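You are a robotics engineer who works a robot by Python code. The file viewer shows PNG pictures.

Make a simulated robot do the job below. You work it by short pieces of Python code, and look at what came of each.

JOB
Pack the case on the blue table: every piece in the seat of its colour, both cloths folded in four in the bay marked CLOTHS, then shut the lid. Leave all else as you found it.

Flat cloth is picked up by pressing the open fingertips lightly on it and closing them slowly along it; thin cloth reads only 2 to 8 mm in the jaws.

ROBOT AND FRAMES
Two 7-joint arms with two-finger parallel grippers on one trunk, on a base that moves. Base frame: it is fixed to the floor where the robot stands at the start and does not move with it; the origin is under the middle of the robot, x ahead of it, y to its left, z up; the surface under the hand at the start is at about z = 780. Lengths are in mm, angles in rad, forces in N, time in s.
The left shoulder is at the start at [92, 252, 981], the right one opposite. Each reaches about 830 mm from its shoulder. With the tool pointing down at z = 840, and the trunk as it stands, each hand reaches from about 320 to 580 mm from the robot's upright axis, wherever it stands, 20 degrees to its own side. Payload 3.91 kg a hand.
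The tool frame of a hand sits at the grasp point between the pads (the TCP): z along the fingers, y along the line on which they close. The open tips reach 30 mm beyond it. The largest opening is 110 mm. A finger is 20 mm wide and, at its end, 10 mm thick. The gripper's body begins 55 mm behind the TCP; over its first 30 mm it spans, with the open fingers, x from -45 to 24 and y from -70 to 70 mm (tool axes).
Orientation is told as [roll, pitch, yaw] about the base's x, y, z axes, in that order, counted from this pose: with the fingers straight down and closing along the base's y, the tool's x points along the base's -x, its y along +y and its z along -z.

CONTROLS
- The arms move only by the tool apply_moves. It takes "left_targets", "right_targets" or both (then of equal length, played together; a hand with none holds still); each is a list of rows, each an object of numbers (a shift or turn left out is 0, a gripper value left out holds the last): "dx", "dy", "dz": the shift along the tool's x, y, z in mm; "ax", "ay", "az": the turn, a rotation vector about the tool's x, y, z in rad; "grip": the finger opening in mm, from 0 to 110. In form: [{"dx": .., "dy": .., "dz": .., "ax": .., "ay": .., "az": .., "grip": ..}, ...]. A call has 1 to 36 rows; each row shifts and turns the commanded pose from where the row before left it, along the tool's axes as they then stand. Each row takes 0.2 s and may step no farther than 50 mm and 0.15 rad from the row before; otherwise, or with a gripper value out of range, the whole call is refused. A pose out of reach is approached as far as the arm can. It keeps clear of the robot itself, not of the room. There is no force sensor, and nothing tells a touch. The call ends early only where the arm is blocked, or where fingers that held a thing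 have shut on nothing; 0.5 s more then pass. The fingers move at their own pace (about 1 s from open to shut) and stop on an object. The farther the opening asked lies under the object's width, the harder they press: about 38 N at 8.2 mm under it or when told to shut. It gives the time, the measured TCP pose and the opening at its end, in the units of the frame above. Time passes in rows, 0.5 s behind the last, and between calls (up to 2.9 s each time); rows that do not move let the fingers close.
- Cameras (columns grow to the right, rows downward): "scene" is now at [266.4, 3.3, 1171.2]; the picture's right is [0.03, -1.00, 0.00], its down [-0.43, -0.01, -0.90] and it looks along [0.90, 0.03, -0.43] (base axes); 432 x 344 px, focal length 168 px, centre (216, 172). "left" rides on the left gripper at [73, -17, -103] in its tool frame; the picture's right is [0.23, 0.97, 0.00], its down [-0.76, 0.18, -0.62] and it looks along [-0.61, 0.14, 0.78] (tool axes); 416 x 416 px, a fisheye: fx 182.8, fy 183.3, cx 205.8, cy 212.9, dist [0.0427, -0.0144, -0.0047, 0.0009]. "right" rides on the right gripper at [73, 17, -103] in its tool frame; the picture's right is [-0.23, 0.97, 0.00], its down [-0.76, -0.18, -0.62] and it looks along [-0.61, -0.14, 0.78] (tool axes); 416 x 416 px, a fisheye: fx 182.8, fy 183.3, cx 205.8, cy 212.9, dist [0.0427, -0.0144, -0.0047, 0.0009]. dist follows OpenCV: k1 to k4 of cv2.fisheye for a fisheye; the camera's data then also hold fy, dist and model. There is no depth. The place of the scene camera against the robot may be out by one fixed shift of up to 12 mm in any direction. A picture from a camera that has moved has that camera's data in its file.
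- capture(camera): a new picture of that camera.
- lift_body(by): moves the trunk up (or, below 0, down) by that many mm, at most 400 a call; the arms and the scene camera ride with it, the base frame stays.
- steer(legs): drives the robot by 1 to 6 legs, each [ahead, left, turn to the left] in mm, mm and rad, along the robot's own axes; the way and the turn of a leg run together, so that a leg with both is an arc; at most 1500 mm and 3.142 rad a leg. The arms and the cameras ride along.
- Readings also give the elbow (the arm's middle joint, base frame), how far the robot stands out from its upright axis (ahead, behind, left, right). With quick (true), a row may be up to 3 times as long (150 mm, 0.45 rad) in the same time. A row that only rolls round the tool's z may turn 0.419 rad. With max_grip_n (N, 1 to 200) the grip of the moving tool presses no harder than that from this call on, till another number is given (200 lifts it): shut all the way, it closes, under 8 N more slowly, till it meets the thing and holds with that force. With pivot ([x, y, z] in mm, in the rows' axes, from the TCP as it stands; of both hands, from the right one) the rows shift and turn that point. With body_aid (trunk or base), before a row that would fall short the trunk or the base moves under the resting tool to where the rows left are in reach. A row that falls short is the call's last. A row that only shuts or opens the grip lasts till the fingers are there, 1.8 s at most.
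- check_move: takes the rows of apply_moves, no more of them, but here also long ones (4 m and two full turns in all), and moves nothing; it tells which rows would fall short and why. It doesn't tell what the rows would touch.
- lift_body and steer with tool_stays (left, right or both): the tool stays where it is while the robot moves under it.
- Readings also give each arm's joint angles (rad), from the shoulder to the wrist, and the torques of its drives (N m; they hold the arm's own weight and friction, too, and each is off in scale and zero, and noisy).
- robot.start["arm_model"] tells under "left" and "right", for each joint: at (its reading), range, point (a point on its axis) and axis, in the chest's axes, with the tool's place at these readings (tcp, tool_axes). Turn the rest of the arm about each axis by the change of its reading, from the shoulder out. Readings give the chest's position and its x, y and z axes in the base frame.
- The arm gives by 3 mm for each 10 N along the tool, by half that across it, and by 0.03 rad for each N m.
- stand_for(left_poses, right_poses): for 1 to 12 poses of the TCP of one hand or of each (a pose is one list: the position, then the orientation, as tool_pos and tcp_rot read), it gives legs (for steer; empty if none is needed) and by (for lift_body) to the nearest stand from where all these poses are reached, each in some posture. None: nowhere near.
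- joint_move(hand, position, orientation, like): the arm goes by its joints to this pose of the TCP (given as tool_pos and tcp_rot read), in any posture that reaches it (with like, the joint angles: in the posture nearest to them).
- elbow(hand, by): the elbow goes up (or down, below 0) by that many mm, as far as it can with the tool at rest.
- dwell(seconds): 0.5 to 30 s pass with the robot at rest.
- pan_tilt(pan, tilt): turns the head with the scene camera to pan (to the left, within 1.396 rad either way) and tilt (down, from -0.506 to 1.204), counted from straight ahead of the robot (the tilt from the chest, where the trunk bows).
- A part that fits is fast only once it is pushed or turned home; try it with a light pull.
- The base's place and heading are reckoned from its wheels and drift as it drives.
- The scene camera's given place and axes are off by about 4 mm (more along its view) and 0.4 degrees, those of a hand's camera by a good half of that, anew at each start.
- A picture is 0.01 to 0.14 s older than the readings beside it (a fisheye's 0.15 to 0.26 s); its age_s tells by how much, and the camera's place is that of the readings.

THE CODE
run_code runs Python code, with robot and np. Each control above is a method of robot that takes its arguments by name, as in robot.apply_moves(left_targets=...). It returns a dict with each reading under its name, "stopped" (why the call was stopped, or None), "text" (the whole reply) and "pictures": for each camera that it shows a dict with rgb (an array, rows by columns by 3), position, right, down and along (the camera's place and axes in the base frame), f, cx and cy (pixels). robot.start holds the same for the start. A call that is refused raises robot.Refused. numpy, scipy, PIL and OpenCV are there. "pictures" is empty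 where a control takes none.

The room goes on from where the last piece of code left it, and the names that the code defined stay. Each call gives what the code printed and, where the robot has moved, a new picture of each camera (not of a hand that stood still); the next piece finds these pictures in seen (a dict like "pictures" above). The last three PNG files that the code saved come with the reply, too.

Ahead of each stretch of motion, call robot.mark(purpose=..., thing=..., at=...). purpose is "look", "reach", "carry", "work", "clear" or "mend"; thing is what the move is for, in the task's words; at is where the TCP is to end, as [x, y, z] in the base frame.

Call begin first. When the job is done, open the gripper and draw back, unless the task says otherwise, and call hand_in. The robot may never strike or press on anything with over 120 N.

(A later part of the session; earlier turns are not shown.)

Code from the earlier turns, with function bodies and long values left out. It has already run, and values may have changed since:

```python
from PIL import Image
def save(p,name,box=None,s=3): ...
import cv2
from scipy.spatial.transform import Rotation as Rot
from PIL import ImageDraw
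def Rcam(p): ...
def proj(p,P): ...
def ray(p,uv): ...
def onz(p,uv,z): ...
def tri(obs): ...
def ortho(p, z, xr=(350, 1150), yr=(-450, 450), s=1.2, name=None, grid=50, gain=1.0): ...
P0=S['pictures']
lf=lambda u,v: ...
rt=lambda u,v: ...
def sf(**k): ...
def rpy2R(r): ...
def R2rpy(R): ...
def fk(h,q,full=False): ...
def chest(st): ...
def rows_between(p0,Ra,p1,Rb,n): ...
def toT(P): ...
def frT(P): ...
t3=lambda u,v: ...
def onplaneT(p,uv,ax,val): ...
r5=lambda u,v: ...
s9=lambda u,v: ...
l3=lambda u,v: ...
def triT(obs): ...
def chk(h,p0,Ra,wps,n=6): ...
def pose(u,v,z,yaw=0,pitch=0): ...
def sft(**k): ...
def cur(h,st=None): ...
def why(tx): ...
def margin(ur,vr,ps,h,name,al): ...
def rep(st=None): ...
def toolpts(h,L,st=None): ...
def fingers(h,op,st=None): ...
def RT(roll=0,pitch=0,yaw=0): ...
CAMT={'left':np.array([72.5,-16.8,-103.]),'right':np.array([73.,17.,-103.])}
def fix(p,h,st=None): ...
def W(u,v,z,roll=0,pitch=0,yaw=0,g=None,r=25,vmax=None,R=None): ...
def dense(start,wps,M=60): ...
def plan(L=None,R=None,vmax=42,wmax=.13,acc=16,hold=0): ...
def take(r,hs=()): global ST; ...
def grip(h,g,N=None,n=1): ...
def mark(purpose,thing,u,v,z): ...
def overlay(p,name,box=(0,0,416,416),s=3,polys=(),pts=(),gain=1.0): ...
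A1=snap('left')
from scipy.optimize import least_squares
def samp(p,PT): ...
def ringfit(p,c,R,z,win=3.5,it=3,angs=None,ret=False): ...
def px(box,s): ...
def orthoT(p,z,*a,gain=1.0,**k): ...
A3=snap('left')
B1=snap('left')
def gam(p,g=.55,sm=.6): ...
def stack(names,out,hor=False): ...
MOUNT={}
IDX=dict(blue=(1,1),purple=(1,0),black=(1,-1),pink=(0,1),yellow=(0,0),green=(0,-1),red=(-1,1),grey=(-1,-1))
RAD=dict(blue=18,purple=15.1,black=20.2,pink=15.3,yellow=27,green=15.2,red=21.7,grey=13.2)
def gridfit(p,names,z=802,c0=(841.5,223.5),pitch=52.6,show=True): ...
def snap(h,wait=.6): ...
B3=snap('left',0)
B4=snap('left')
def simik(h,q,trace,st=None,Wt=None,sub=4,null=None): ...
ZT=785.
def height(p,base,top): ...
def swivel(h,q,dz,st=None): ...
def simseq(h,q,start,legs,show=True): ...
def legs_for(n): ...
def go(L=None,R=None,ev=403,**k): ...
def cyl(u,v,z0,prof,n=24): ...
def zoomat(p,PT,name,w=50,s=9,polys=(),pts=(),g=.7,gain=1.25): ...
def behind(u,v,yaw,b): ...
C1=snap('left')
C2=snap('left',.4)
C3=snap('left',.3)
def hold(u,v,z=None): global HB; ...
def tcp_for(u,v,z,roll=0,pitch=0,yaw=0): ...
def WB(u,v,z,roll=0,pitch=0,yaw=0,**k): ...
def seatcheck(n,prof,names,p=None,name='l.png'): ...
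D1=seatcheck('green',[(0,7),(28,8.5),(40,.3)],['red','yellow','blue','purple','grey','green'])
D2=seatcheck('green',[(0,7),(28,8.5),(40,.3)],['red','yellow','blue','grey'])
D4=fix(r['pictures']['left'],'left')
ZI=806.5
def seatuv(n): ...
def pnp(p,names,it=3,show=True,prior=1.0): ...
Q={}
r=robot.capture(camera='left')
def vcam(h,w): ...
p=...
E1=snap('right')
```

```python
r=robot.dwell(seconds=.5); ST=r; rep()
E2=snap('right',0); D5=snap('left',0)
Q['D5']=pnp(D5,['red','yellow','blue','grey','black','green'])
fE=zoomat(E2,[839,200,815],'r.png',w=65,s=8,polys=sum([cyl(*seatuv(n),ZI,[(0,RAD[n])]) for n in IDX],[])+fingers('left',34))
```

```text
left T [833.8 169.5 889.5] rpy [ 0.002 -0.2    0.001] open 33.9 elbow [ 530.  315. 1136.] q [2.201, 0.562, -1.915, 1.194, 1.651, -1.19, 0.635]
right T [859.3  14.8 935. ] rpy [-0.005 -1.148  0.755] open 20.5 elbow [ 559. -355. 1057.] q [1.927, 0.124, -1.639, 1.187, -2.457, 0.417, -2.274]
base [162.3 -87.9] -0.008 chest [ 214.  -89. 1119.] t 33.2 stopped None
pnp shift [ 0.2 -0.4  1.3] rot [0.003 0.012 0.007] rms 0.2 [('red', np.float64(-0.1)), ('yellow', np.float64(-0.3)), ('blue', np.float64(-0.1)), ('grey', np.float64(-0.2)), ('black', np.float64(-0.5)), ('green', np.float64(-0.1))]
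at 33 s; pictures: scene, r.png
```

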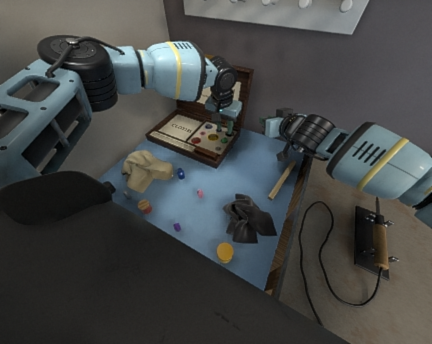

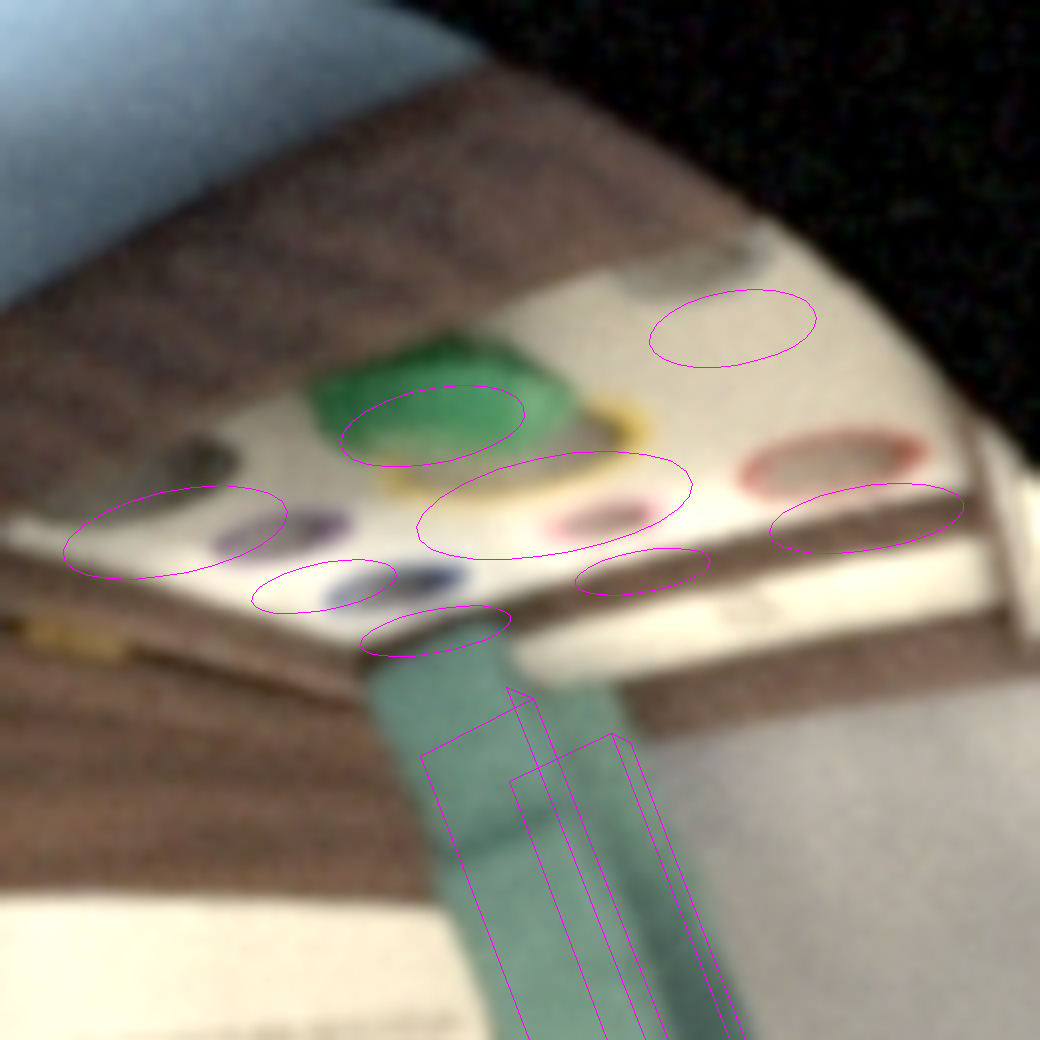

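```python
def refit(p,obs,prior=.02,pt=10):
    c0=p['position'].copy(); R0_=Rcam(p)
    def mk(x):
        q=dict(p); q['position']=c0+x[:3]; q['right'],q['down'],q['along']=R0_@Rot.from_rotvec(x[3:]).as_matrix().T; return q
    f=least_squares(lambda x:np.r_[np.concatenate([proj(mk(x),frT(P))-uv for P,uv in obs])/.3,x[3:]/prior,x[:3]/pt],np.zeros(6))
    print('refit',toT(f.x[:3]).round(1),toT(f.x[3:]).round(4),'px',(f.fun[:-6]*.3).round(1)); return mk(f.x)
RE=refit(E2,[([*seatuv(n),ZI],fE(*uv)) for n,uv in dict(yellow=(517,453),red=(833,465),pink=(602,520),blue=(397,588),purple=(282,537),grey=(692,266)).items()])
def view(p,target,name,half=45,s=8,polys=(),g=.7,gain=1.25,grid=None):
    # upright virtual pinhole looking at target; scale s px per mm at the target
    T=frT(target); d=T-p['position']; D=np.linalg.norm(d); d/=D; r=np.cross(d,[0,0,1.]); r/=np.linalg.norm(r); dn=np.cross(d,r)
    n=int(2*half*s); X,Y=np.meshgrid((np.arange(n)+.5)/s-half,(np.arange(n)+.5)/s-half)
    uv=proj(p,T+X[...,None]*r+Y[...,None]*dn).astype('float32')
    im=cv2.remap(gam(p,g,.5)['rgb'],uv[...,0],uv[...,1],cv2.INTER_CUBIC); I=Image.fromarray(np.clip(im*float(gain),0,255).astype('uint8')); dr=ImageDraw.Draw(I)
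    def to(P):
        q=np.asarray(P)-p['position']; k=D/(q@d); return [((a+half)*s,(b+half)*s) for a,b in zip(q@r*k,q@dn*k)]
    for P in polys: dr.line(to(P),fill=(255,0,255),width=1)
    I.save(name)
    return lambda a,b:proj(p,T+(a/s-half)*r+(b/s-half)*dn)
RINGS=sum([cyl(*seatuv(n),ZI,[(0,RAD[n])]) for n in IDX],[])
vE=view(RE,[839,190,825],'r.png',half=60,s=8,polys=RINGS+fingers('left',34))
vD=view(Q['D5'],[836,169,812],'l.png',half=30,s=14,polys=RINGS)
```

```text
refit [2.5 3.7 5. ] [ 0.018 -0.002  0.018] px [-0.2  0.2 -0.2  0.1  0.4  0.1 -0.1 -0.4  0.   0.2  0.  -0.1]
at 33 s; pictures: r.png, l.png
```

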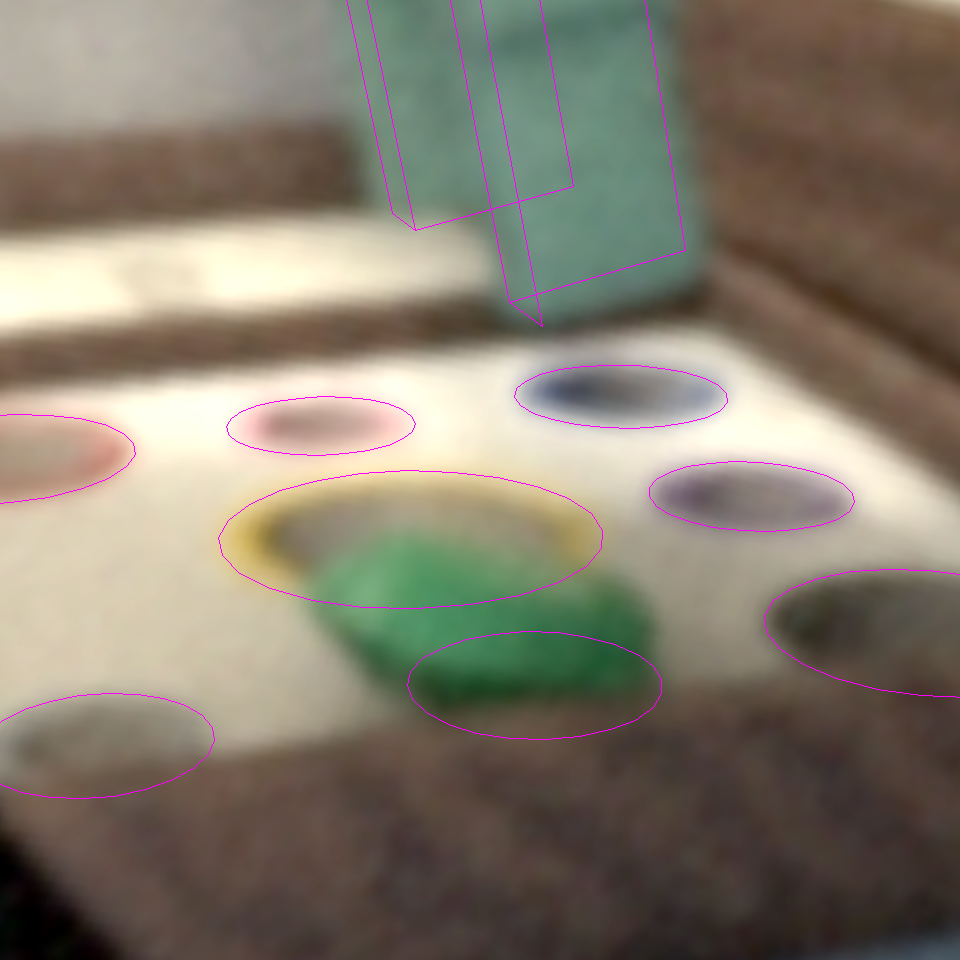

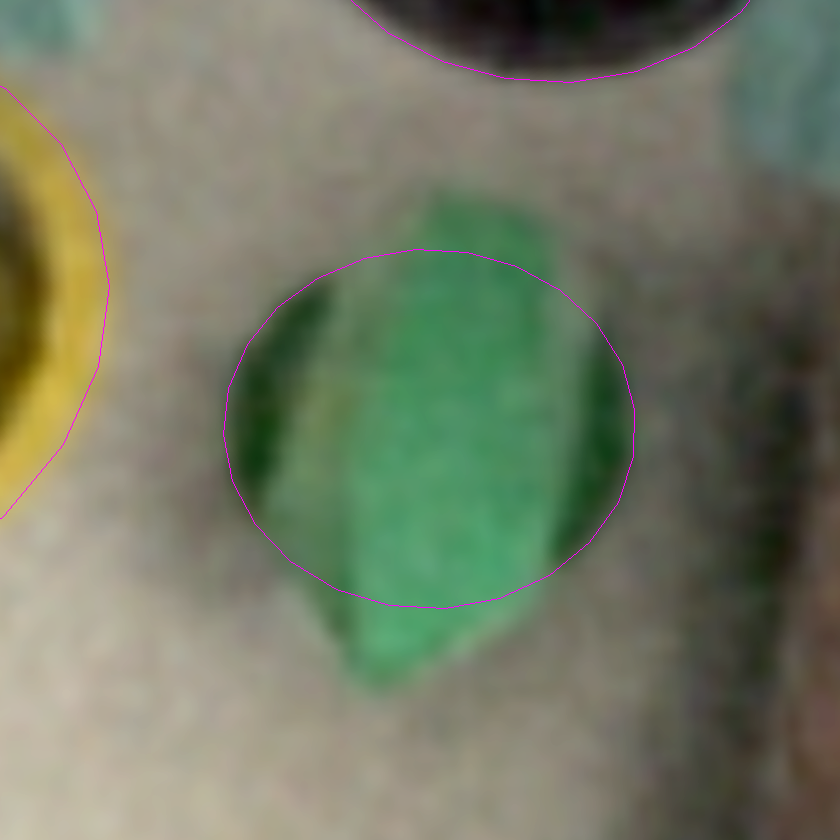

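```python
def crystal(b,az,el,spin,r,Lp,Lt,rb=None):
    a=np.array([np.cos(el)*np.cos(az),np.cos(el)*np.sin(az),np.sin(el)]); e1=np.array([-np.sin(az),np.cos(az),0]); e2=np.cross(a,e1)
    th=spin+np.arange(6)*np.pi/3; ring=np.cos(th)[:,None]*e1+np.sin(th)[:,None]*e2
    B=np.array(b)+(rb or r)*ring; Sx=np.array(b)+Lp*a+r*ring; tip=np.array(b)+(Lp+Lt)*a
    polys=[frT(np.r_[B,B[:1]]),frT(np.r_[Sx,Sx[:1]])]+[frT(np.array([B[i],Sx[i],tip])) for i in range(6)]
    return polys,np.r_[B,Sx,[tip]]
print('tip',triT([(RE,vE(305,595)),(Q['D5'],vD(375,695))]))
print('baseTopL',triT([(RE,vE(590,565)),(Q['D5'],vD(432,185))]),'baseTopR',triT([(RE,vE(630,585)),(Q['D5'],vD(550,210))]))
print('shoulderTopL',triT([(RE,vE(400,533)),(Q['D5'],vD(350,480))]))
cr,_=crystal([847.5,167.5,812],np.pi-.02,.2,0,9.7,25,12,8.3)
vE=view(RE,[835,169,815],'a.png',half=30,s=10,polys=cr); vD=view(Q['D5'],[835,169,815],'b.png',half=30,s=10,polys=cr); stack(['a.png','b.png'],'l.png',True)
cr,_=crystal([583,130,785],0,np.pi/2,0,8,27,11)
view(C2,[583,130,804],'a.png',half=30,s=10);view(C2,[515.4,47.7,804],'b.png',half=30,s=10);stack(['a.png','b.png'],'l2.png',True)
```

```text
tip (array([810.5, 166.9, 822. ]), [[0.2, -0.2], [-0.1, 0.4]])
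baseTopL (array([848.1, 170.9, 820.8]), [[-0.8, 1.0], [0.5, -1.6]]) baseTopR (array([848.9, 162.3, 820.8]), [[-0.3, 0.4], [0.2, -0.6]])
shoulderTopL (array([823. , 171. , 826.6]), [[0.1, -0.1], [-0.1, 0.2]])
at 33 s; pictures: l.png, l2.png
```

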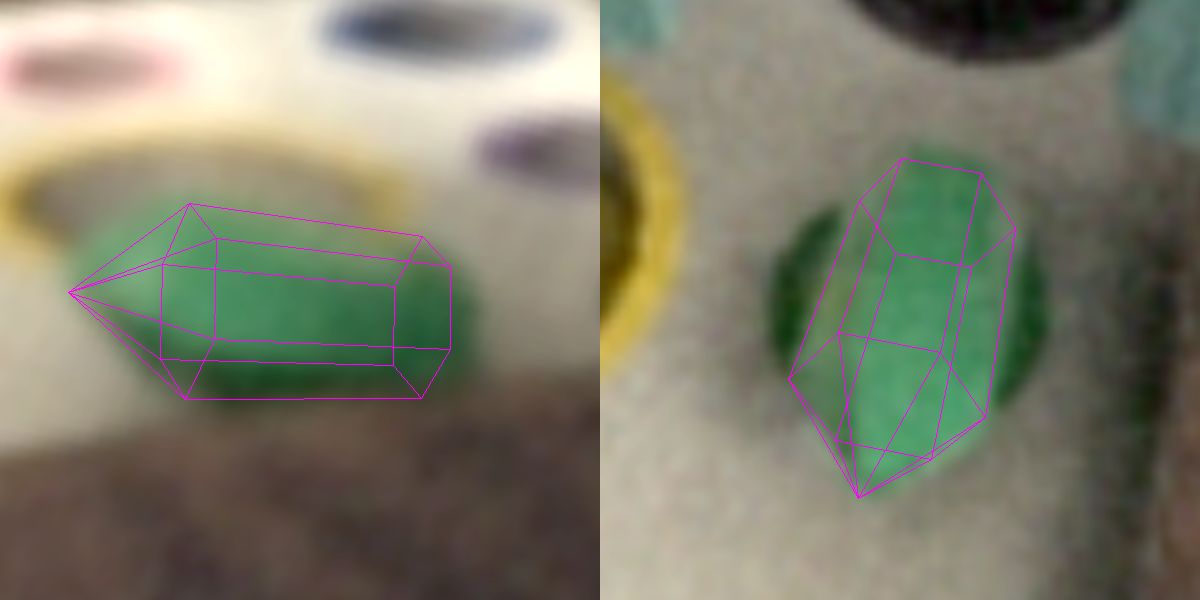

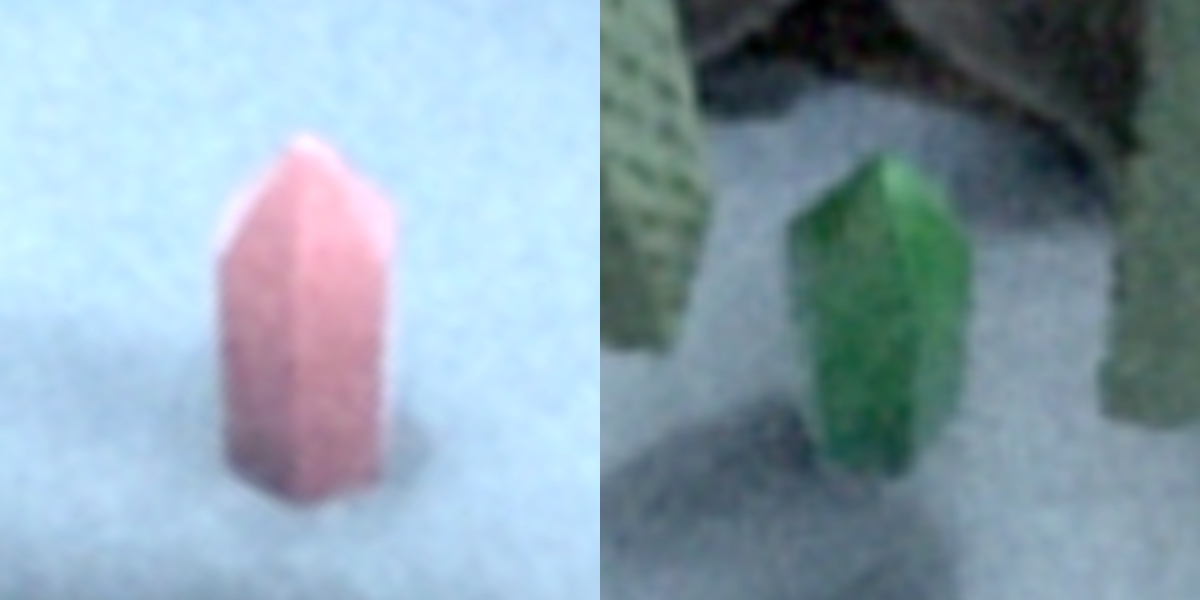

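```python
orthoT(gam(Q['D5'],.6),ZI,(760,900),(120,190),6,'a.png',gain=1.3,grid=10); orthoT(gam(Q['B4'],.6),ZI,(760,900),(120,190),6,'b.png',gain=1.3,grid=10); orthoT(gam(Q['D5'],.6),817.5,(760,900),(120,190),6,'c.png',gain=1.3,grid=10); stack(['a.png','b.png','c.png'],'l2.png',True)
mark('mend','green crystal',810,168.5,838)
go(L=[W(806,168.7,855,pitch=-.7,g=26)],acc=10)
F0=snap('left',0); ST=robot.dwell(seconds=.5); F1=snap('left',0); E3=snap('right',0)
ns=['red','yellow','blue','grey','black','pink']
pnp(F0,ns); QF=pnp(F1,ns); print('tcp',toT(QF['tcp']).round(1),ST['chest position'])
def rebase(p,ref,told):
    # carry the fitted correction of ref (told pose: told) over to p
    q=dict(p); Rd=Rcam(ref).T@Rcam(told); q['right'],q['down'],q['along']=Rcam(p)@Rd.T; q['position']=p['position']+ref['position']-told['position']; return q
def fing(q,op):
    out=[]
    for sg in(1,-1):
        y=sg*op/2; y2=sg*(op/2+10)
        for L in([[10,y,-10],[10,y,30],[-10,y,30],[-10,y,-10]],[[10,y,30],[10,y2,30],[10,y2,14]],[[10,y2,30],[-10,y2,30],[-10,y2,14]]): out.append(q['tcp']+np.array(L,float)@q['R'].T)
    return out
cr,_=crystal([849,167.5,813],np.pi-.02,.23,0,9.7,27,12,8.6)
view(rebase(E3,RE,E2),[830,169,822],'a.png',half=35,s=9,polys=cr+fing(QF,26)+RINGS); view(QF,[830,169,820],'b.png',half=35,s=9,polys=cr+fing(QF,26)); stack(['a.png','b.png'],'l.png',True)
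```

```text
left 7 rows; T [805.8 169.3 854.5] err [-0.2  0.6 -0.5] rpy [-0.004 -0.7    0.006] open 25.9 elbow [ 490.  377. 1120.] q [2.169, 0.784, -2.033, 1.721, 0.827, -0.857, 1.349]
pnp shift [ 6.   0.3 -3.7] rot [0.    0.001 0.002] rms 0.02 [('grey', np.float64(-0.1)), ('black', np.float64(0.6))]
pnp shift [-2.4 -1.2  1.2] rot [-0.001  0.013  0.008] rms 0.1 [('red', np.float64(0.1)), ('blue', np.float64(0.2)), ('grey', np.float64(0.1))]
tcp [803.5 168.  855.8] [181.7, -143.9, 1119.6]
at 35 s; pictures: scene, left, l2.png, l.png
```

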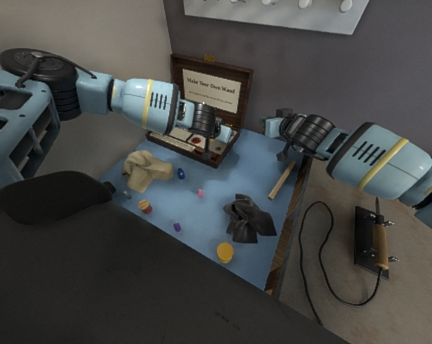

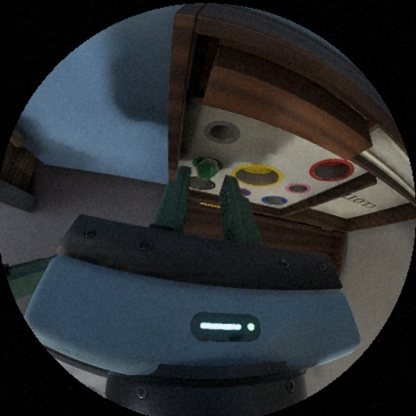

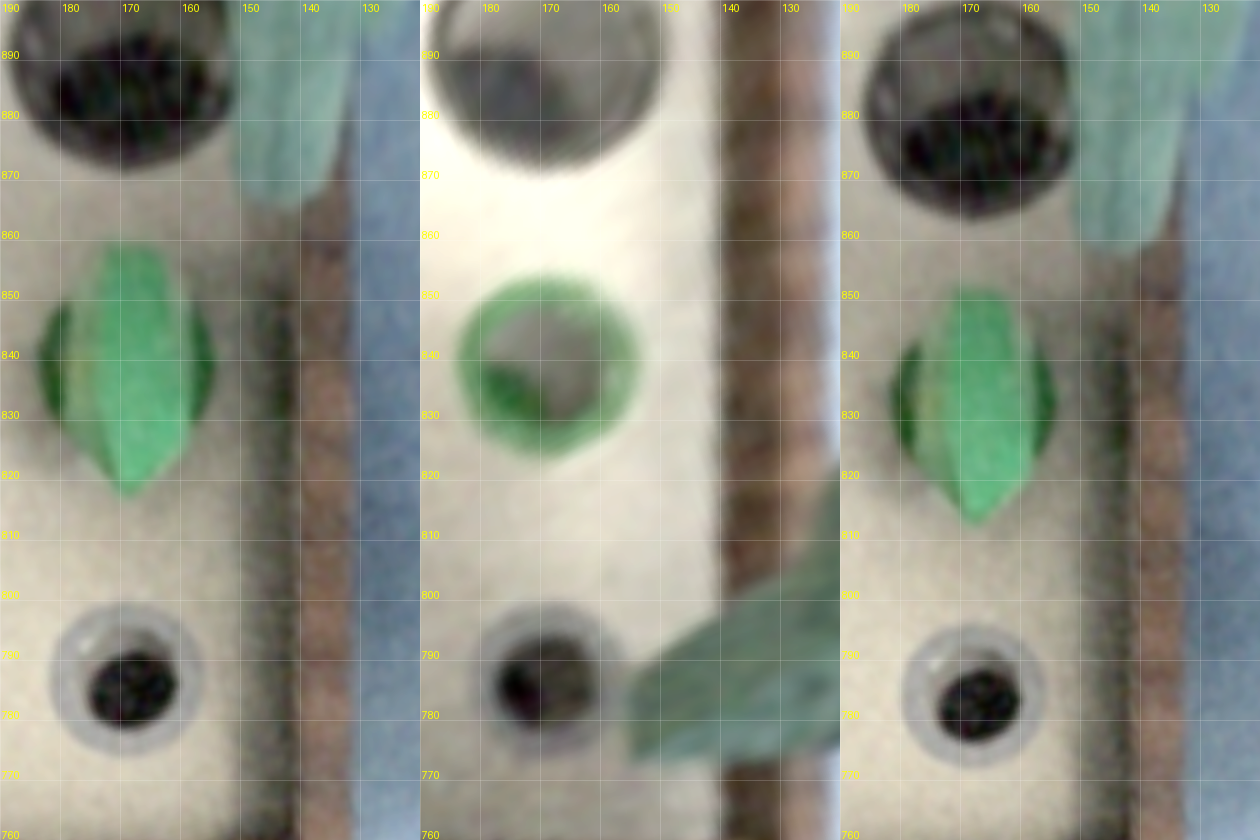

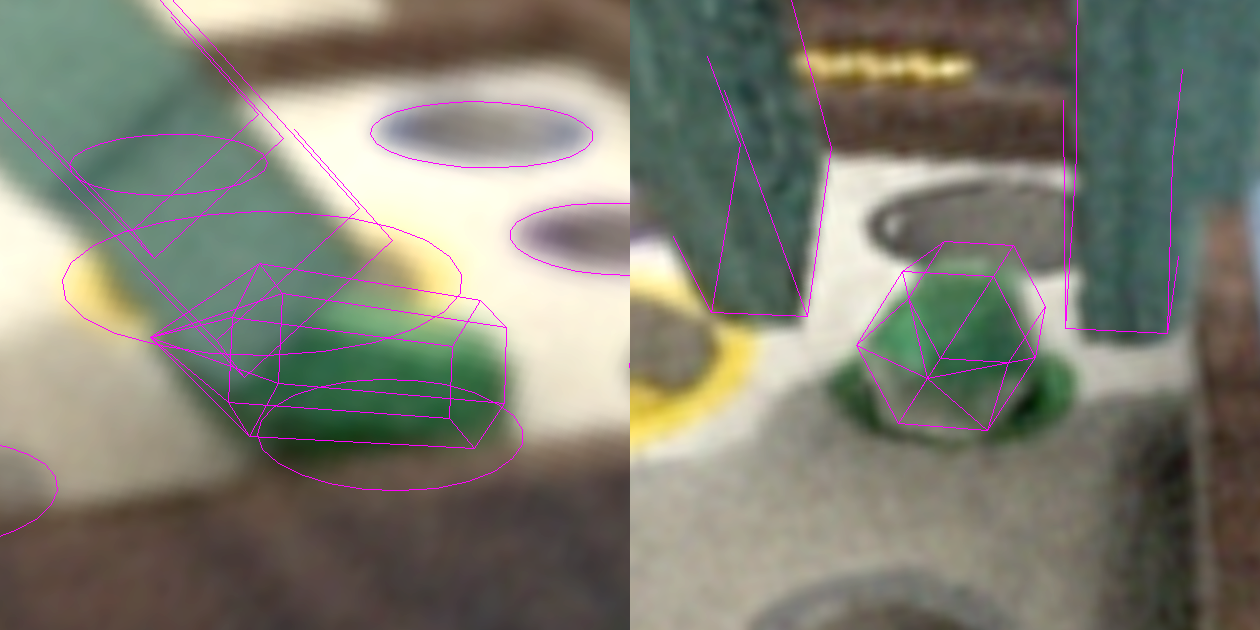

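```python
go(L=[W(813,169.3,839.7,pitch=-.7)],acc=8,hold=1)
grip('left',0,N=20)
F2=snap('left',0); E4=snap('right',0)
QF=dict(F2); d=np.array([-2.4,-1.2,1.2]); QF['tcp']=F2['tcp']+frT(d); QF['position']=F2['position']+frT(d)
view(rebase(E4,RE,E2),[830,169,822],'a.png',half=35,s=9,polys=cr+fing(QF,19)+RINGS); view(QF,[830,169,820],'b.png',half=35,s=9,polys=cr+fing(QF,19)); stack(['a.png','b.png'],'l.png',True)
```

```text
left 4 rows; T [813.  170.1 839. ] err [-0.   0.8 -0.7] rpy [-0.004 -0.698  0.007] open 25.9 elbow [ 494.  372. 1111.] q [2.131, 0.764, -2.03, 1.672, 0.812, -0.829, 1.347]
open [17.9] None
at 37 s; pictures: scene, left, l.png
```

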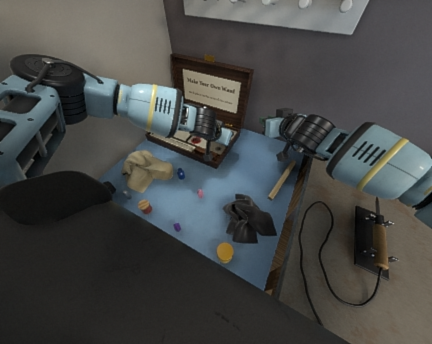

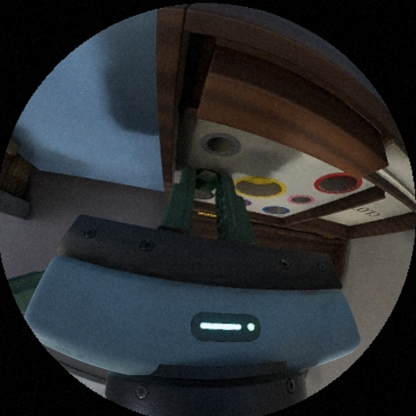

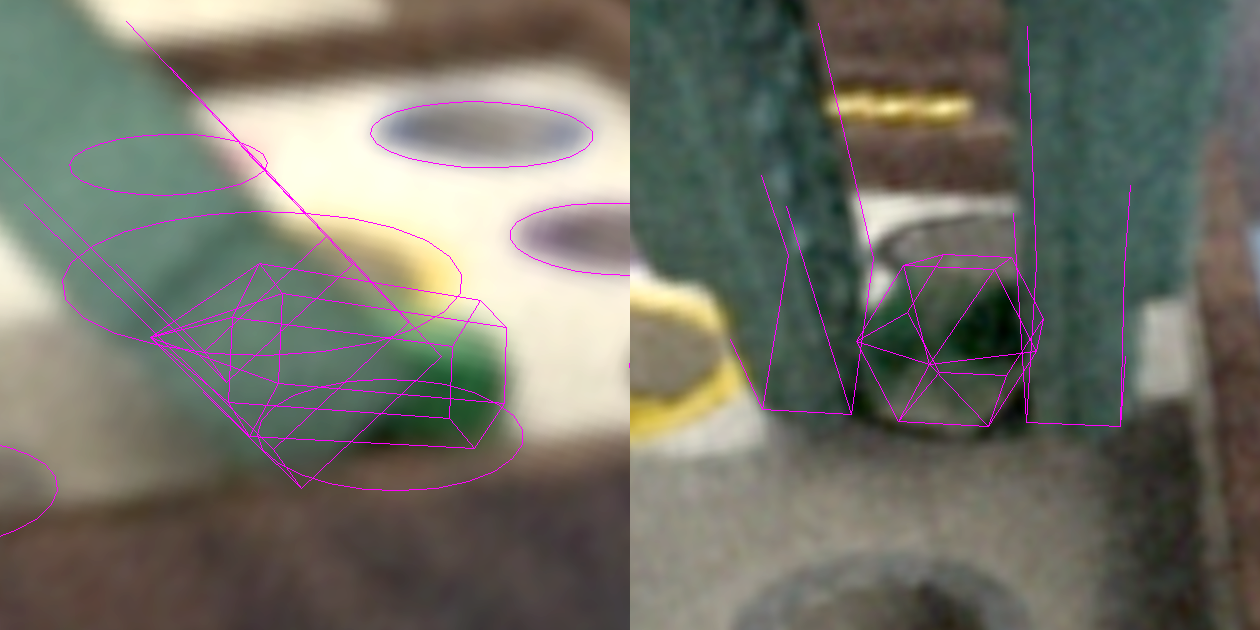

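```python
t,R=cur('left'); HB=(frT([849,168.9,812.5])-frT([809.6,168.9,840.2]))@R; print(HB)
AX=frT([-np.cos(.23),0,np.sin(.23)])@R
Rf=RT(0,.64,-np.pi); print(toT(Rf@AX))
Rm=RT(0,-.67,0)@Rot.from_rotvec([0,0,np.pi/2]).as_matrix()
su,sv=seatuv('green'); tf=toT(frT([su+2,sv+1,817])-Rf@HB); print(tf)
wps=[W(813,169.5,885,pitch=-.7,r=15),W(820,170,892,R=Rm),W(tf[0],tf[1],892,R=Rf,r=10),W(*tf,R=Rf)]
go(L=wps,dry=True,hold=2)
```

```text
[-12.383  -0.011  46.544]
[ 0.003 -0.002  1.   ]
[823.136 169.839 861.727]
left elbow maxv 377.0 minz 1119.0 end [ 517.  310. 1210.] margin 0.0 j 3 [ 2.5   0.51 -2.57  1.62  1.1  -0.53 -1.65]
30 rows; every row is in reach
at 37 s; pictures: scene
```

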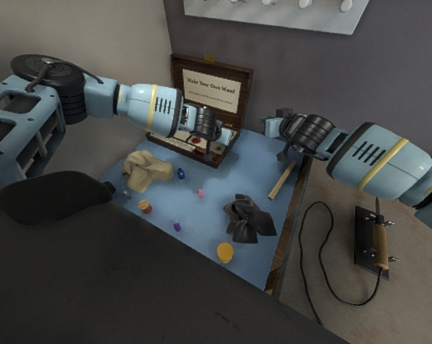

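```python
mark('mend','green crystal',823,170,840)
go(L=wps,hold=2,wmax=.148)
F3=snap('left',0); E5=snap('right',0)
QF=pnp(F3,['red','yellow','blue','grey','black','pink','purple']); b=toT(QF['tcp']+QF['R']@HB); print('base',b.round(1),'cam',toT(QF['position']).round())
cr,_=crystal(b,0,np.pi/2,0,9.7,27,12,8)
view(rebase(E5,RE,E2),[839,169,825],'a.png',half=35,s=9,polys=cr+fing(QF,19)+RINGS)
orthoT(gam(QF,.6),ZI,(804,874),(134,204),9,'b.png',gain=1.3,grid=10,marks=[(*seatuv('green'),15.2),(*seatuv('green'),10.7)]); stack(['a.png','b.png'],'l.png',True)
```

```text
left 27 rows; T [823.3 169.7 861.7] err [ 0.1 -0.1 -0. ] rpy [0.    0.642 3.141] open 17.9 elbow [ 504.  357. 1147.] q [2.276, 0.702, -2.161, 1.62, 1.023, -0.777, -1.873]
Traceback (most recent call last):
  File "code51", line 5, in <module>
    QF=pnp(F3,['red','yellow','blue','grey','black','pink','purple']); b=toT(QF['tcp']+QF['R']@HB); print('base',b.round(1),'cam',toT(QF['position']).round())
  File "code41", line 16, in pnp
    f=least_squares(res,x); x=f.x; q=mk(x)
  File "code41", line 15, in res
    q=mk(x); return np.r_[np.concatenate([toT(onz(q,uv,ZI))[:2]-seatuv(n) for n,uv,_ in obs])/.25,x[3:]/(.006*prior),x[:3]/8]
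                          ~~~~~~~~~~~~~~^^^^^^^^^^^^^^^^^^^^^^^^^^^^^^^^^^^^^^^^^^^^^^^^^^^^^
ValueError: need at least one array to concatenate
at 43 s; pictures: scene, left
```

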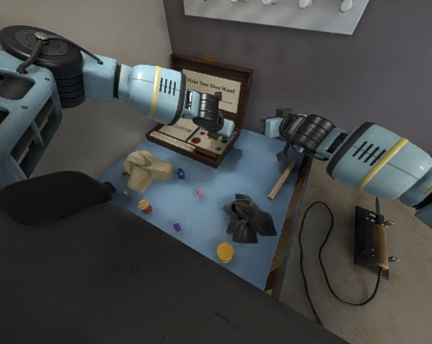

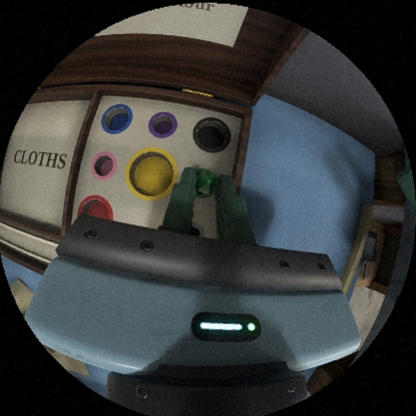

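```python
orthoT(gam(F3,.7),ZI,(760,930),(130,310),5,'l.png',gain=1.2,grid=10,marks=[(*seatuv(n),RAD[n]) for n in IDX])
```

```text
at 43 s; pictures: l.png
```

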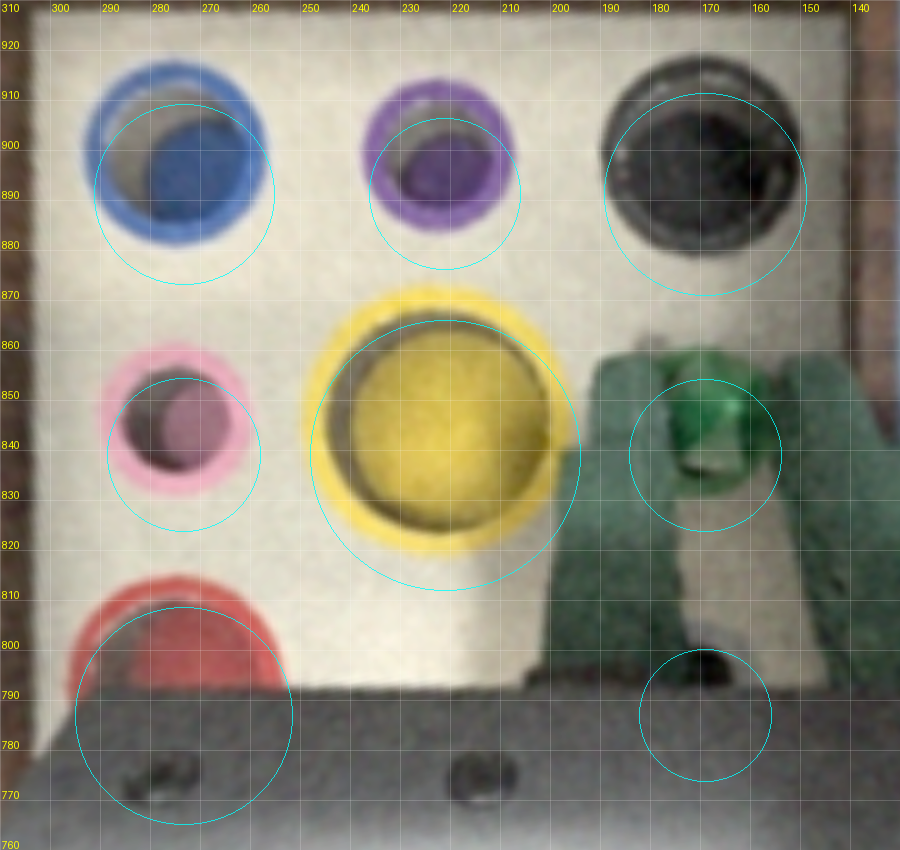

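```python
def shifted(p,d):
    q=dict(p); q['position']=p['position']+frT(d); q['tcp']=p['tcp']+frT(d); return q
QF=pnp(shifted(F3,[-7.5,-1,0]),['yellow','blue','black','pink','purple']); b=toT(QF['tcp']+QF['R']@HB); print('base',b.round(1),'cam',toT(QF['position']).round(),'tcp',toT(QF['tcp']).round(1))
cr,_=crystal(b,0,np.pi/2,0,9.7,27,12,8)
R5=rebase(E5,RE,E2)
vE=view(R5,[839,169,825],'a.png',half=35,s=9,polys=cr+fing(QF,19)+RINGS); vE2=view(R5,[839,169,825],'b.png',half=35,s=9,polys=RINGS); stack(['a.png','b.png'],'r.png',True)
overlay(gam(QF,.6,.4),'a.png',(180,155,235,210),11,cr+cyl(*seatuv('green'),ZI,[(0,15.2),(0,10.7)]),gain=1.4); overlay(gam(QF,.6,.4),'b.png',(180,155,235,210),11,gain=1.4); stack(['a.png','b.png'],'l.png',True)
```

```text
pnp shift [ 1.  -0.3 -1.4] rot [0.001 0.004 0.003] rms 0.17 [('yellow', np.float64(-0.4)), ('blue', np.float64(0.1)), ('black', np.float64(-0.2)), ('pink', np.float64(-0.2)), ('purple', np.float64(-0.0))]
base [834.5 168.5 815.5] cam [814. 185. 986.] tcp [816.8 168.4 860.3]
at 43 s; pictures: r.png, l.png
```

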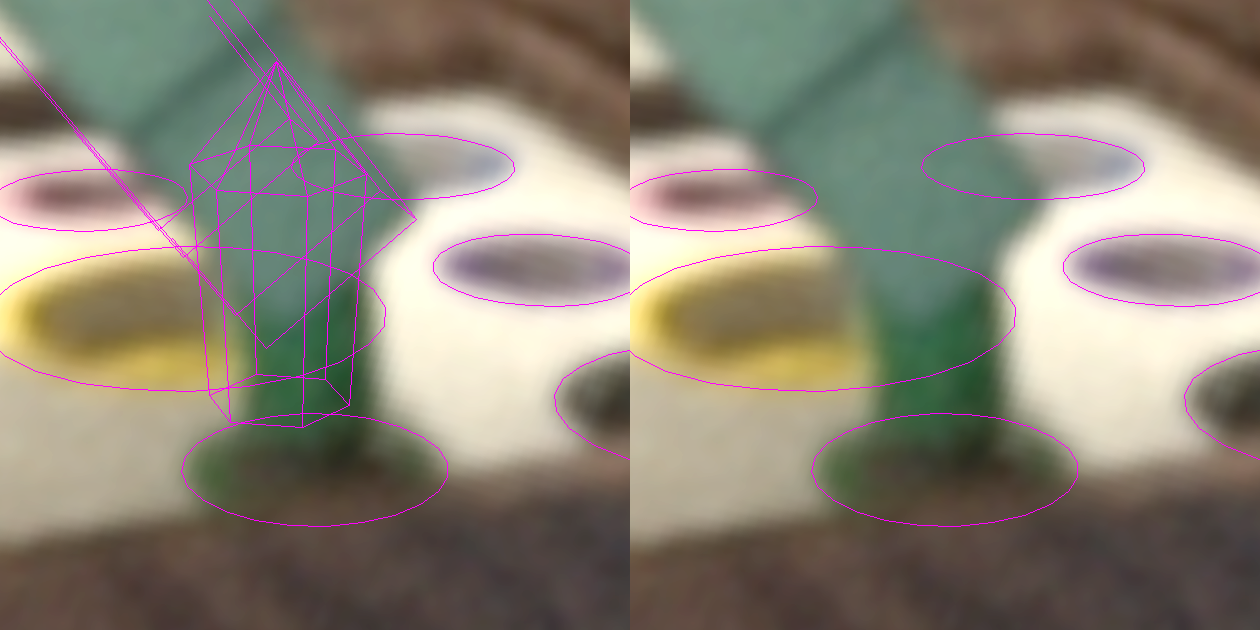

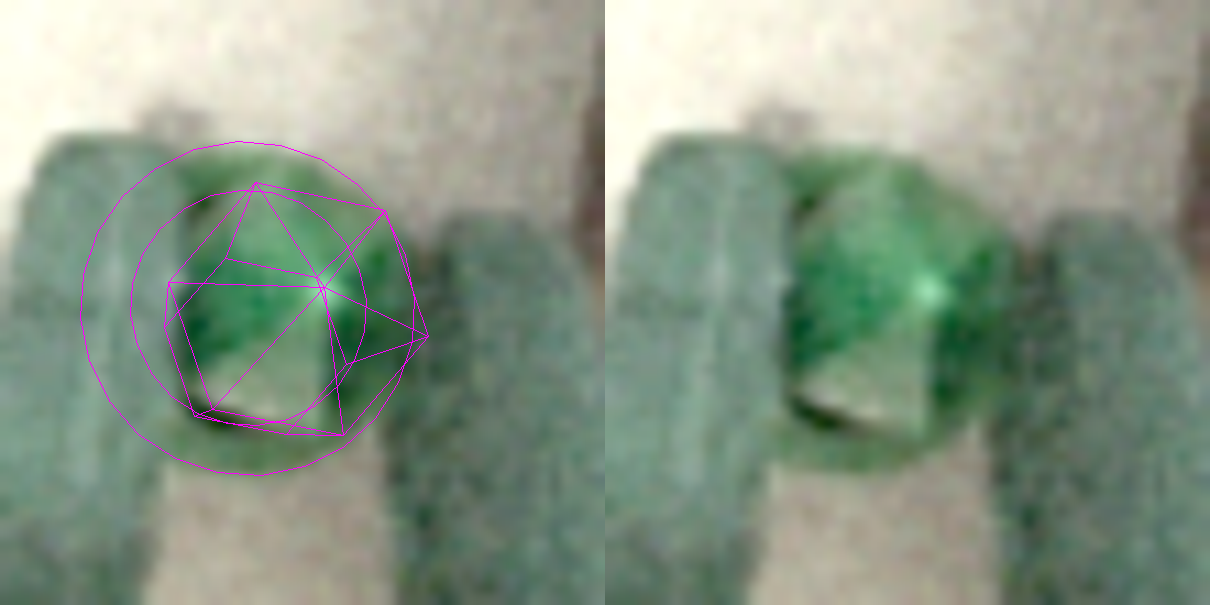

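```python
Rf2=RT(0,.64,-np.pi)
go(L=[W(825.2,170.1,857,R=Rf2,r=2),W(825.2,170.1,848,R=Rf2)],acc=4,hold=2)
E6=snap('right',0); R6=rebase(E6,RE,E2); F4=snap('left',0)
view(R6,[839,169,825],'a.png',half=35,s=9,polys=RINGS); overlay(gam(F4,.6,.4),'b.png',(180,155,235,210),11,gain=1.4); stack(['a.png','b.png'],'l.png',True)
```

```text
left 5 rows; T [824.7 170.4 847.7] err [-0.5  0.3 -0.3] rpy [0.    0.642 3.143] open 17.9 elbow [ 506.  355. 1138.] q [2.244, 0.693, -2.159, 1.597, 0.997, -0.759, -1.859]
at 44 s; pictures: scene, left, l.png
```

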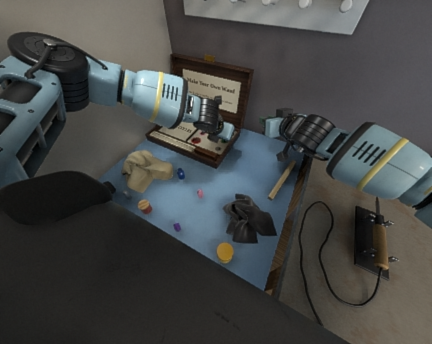

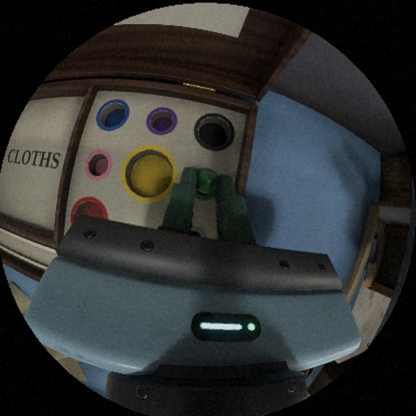

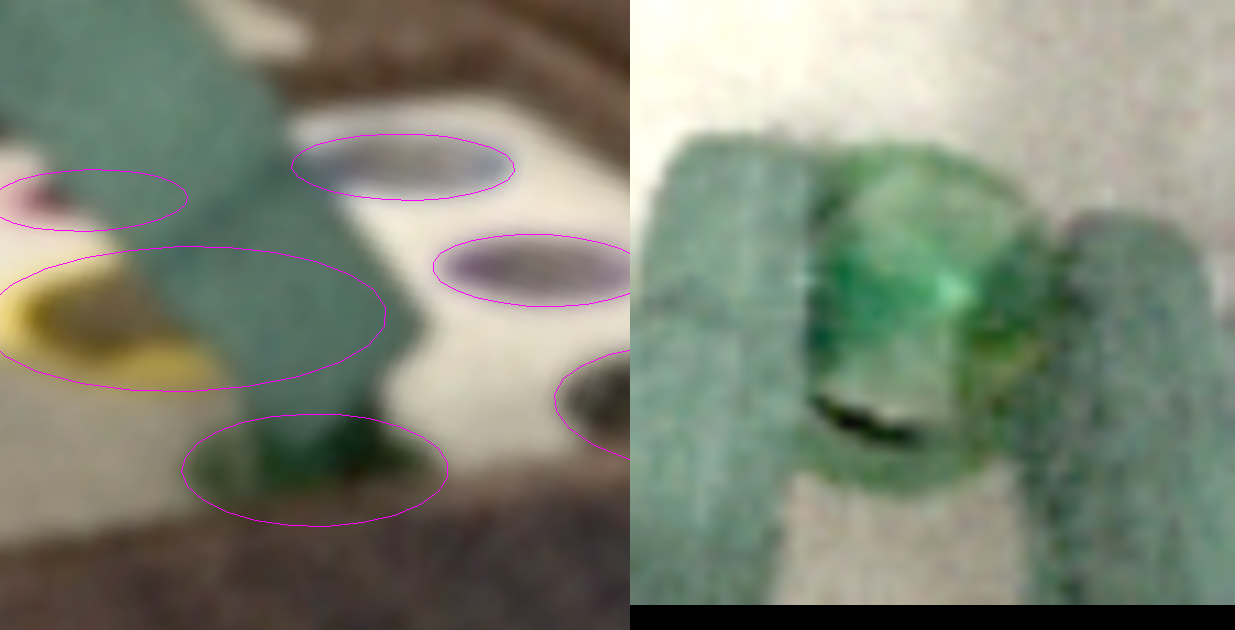

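```python
go(L=[W(825.2,170.1,841.5,R=Rf2)],acc=4)
mark('clear','green crystal',810,170,900)
grip('left',26)
mark('reach','yellow tin',460,-12,835)
u,v=behind(461.5,-15.5,-1.1,4.7)
wps=[W(815,170,900,R=Rf2,r=25),W(680,110,915,pitch=0,yaw=-2.1,g=62,r=80),W(u,v,895,pitch=-.2,yaw=-1.1,r=20),W(u,v,872,pitch=-.2,yaw=-1.1)]
go(L=wps,hold=2)
Y1=snap('left',0); E7=snap('right',0); R7=rebase(E7,RE,E2)
cr,_=crystal([839,168.8,793],0,np.pi/2,0,9.7,27,12,8)
view(R7,[839,169,820],'a.png',half=35,s=9,polys=RINGS+cr)
view(Y1,[461.5,-15.5,803],'b.png',half=35,s=9,polys=cyl(461.5,-15.5,ZT,[(0,20.5),(33,20.5)])); stack(['a.png','b.png'],'l.png',True)
```

```text
left 2 rows; T [824.9 170.4 840.7] err [-0.3  0.3 -0.8] rpy [0.    0.642 3.143] open 17.9 elbow [ 506.  354. 1134.] q [2.229, 0.689, -2.159, 1.59, 0.981, -0.754, -1.848]
open [25.9] None
left 23 rows; T [458.7 -11.1 872.8] err [-0.7  0.2  0.8] rpy [-0.    -0.197 -1.103] open 61.8 elbow [ 534.  293. 1175.] q [2.323, 0.489, -2.023, 2.51, 1.257, -1.08, 0.976]
at 50 s; pictures: scene, left, l.png
```

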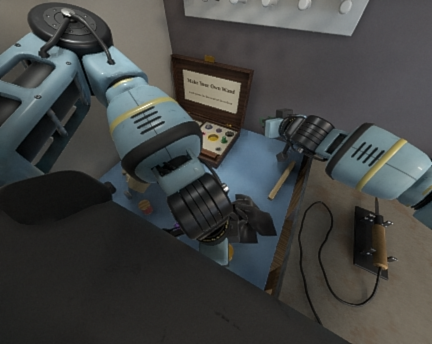

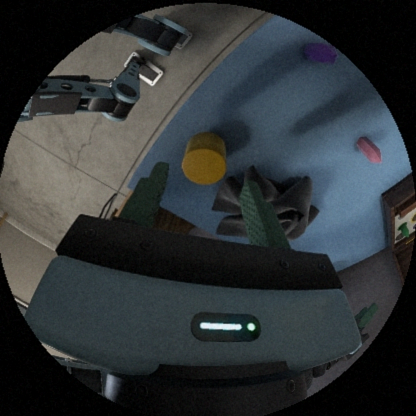

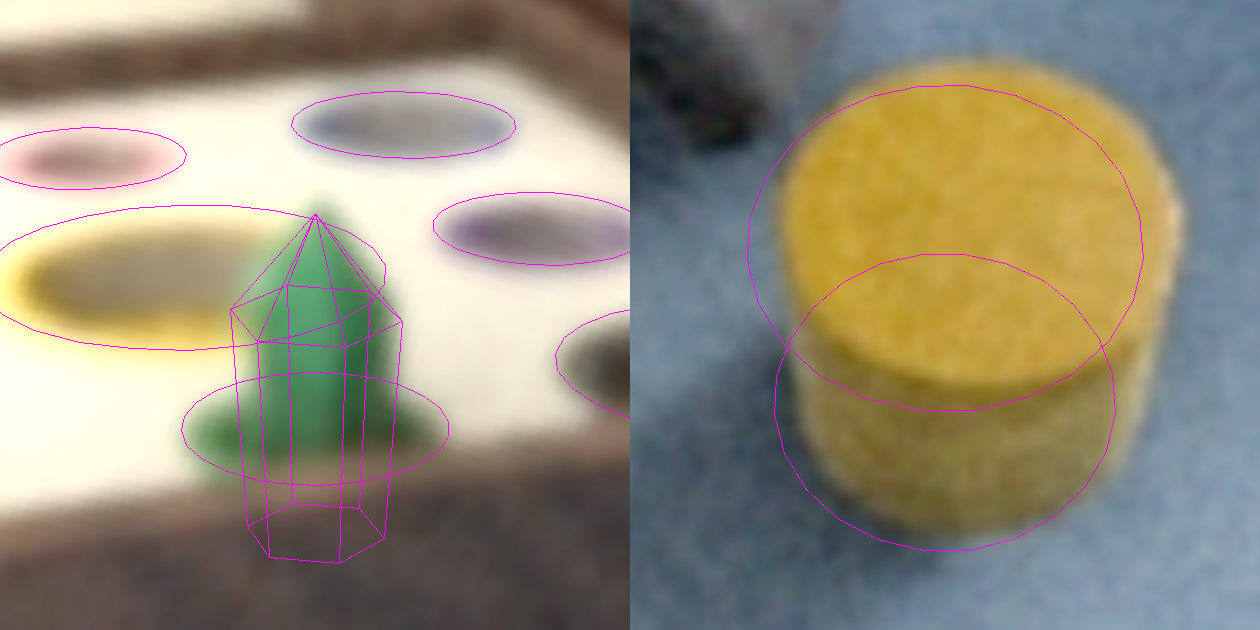

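```python
c,R_,e,k=ringfit(Y1,(457.5,-19),20.7,818,angs=np.arange(-180,55,4)); print(c,R_,e,k)
u,v=behind(c[0],c[1],-1.1,4.7)
go(L=[W(u,v,835.5,pitch=-.2,yaw=-1.1,g=58)],acc=10)
grip('left',0,N=20)
Y2=snap('left',0)
view(Y2,[c[0],c[1],803],'l.png',half=35,s=11,polys=cyl(c[0],c[1],ZT,[(0,20),(33,R_)])); cy=c
```

```text
[460.456 -18.86 ] 20.086426155897577 0.3956486742065266 59
left 4 rows; T [457.9 -14.  835.8] err [-0.4  0.7  0.3] rpy [-0.    -0.197 -1.102] open 57.9 elbow [ 543.  284. 1143.] q [2.222, 0.457, -2.082, 2.471, 1.115, -1.082, 1.014]
open [41.0] None
at 52 s; pictures: scene, left, l.png
```

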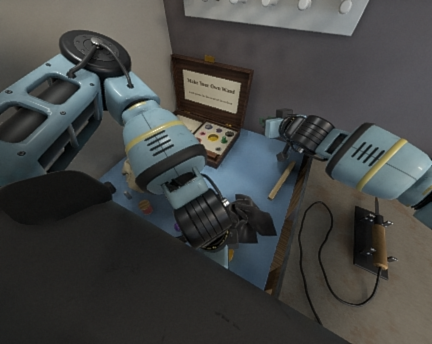

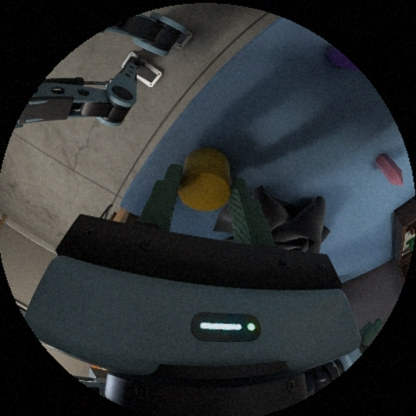

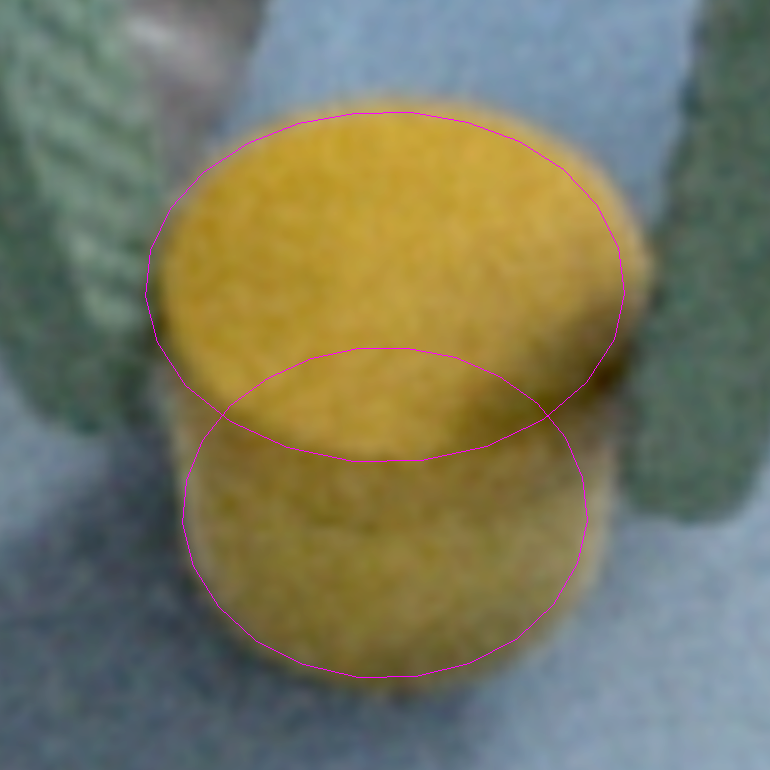

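```python
def seatcheck(n,prof,names,half=35,d0=(0,0,0)):
    global QF,RR_,vR,vL
    p=snap('left',0); e=snap('right',0); RR_=rebase(e,RE,E2)
    QF=pnp(shifted(p,d0),names); b=toT(QF['tcp']+QF['R']@HB); s=seatuv(n); print('base',b.round(1),'seat',s.round(1),'diff',(s-b[:2]).round(1))
    pl=cyl(b[0],b[1],b[2],prof)+cyl(*s,ZI,[(0,RAD[n]),(0,RAD[n]-4.5)]); sc_=315/half
    vR=view(RR_,[*s,825],'a.png',half=half,s=sc_,polys=pl+RINGS); vL=view(QF,[*s,825],'b.png',half=half,s=sc_,polys=pl); stack(['a.png','b.png'],'l.png',True)
    view(RR_,[*s,825],'a.png',half=half,s=sc_); view(QF,[*s,825],'b.png',half=half,s=sc_); stack(['a.png','b.png'],'m.png',True); stack(['l.png','m.png'],'l2.png')
    return b
hold(*cy); su,sv=seatuv('yellow'); mark('carry','yellow tin',*tcp_for(su,sv,794,pitch=-.2))
go(L=[WB(cy[0]+12,cy[1],845,pitch=-.2,yaw=-1.1),WB(680,130,858,pitch=-.2,yaw=-.4,r=60),WB(su-1,sv,852,pitch=-.2),WB(su-1,sv,814,pitch=-.2)],hold=2)
b=seatcheck('yellow',[(0,20.5),(33,20.8)],['red','yellow','blue','grey','black','pink'],half=40)
```

```text
base in tool [ 4.5  0.  50.8]
left 17 rows; T [832.2 221.7 865. ] err [-0.1  0.7  0.3] rpy [ 0.004 -0.199 -0.004] open 40.6 elbow [ 520.  333. 1136.] q [2.217, 0.623, -2.039, 1.168, 1.728, -1.093, 0.524]
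pnp shift [-1.2 -0.3  1.5] rot [0.001 0.01  0.005] rms 0.17 [('red', np.float64(-0.1)), ('grey', np.float64(-0.1)), ('black', np.float64(-0.2)), ('pink', np.float64(-0.1))]
base [836.2 221.7 815.8] seat [839. 221.] diff [ 2.8 -0.7]
at 56 s; pictures: scene, left, l2.png
```

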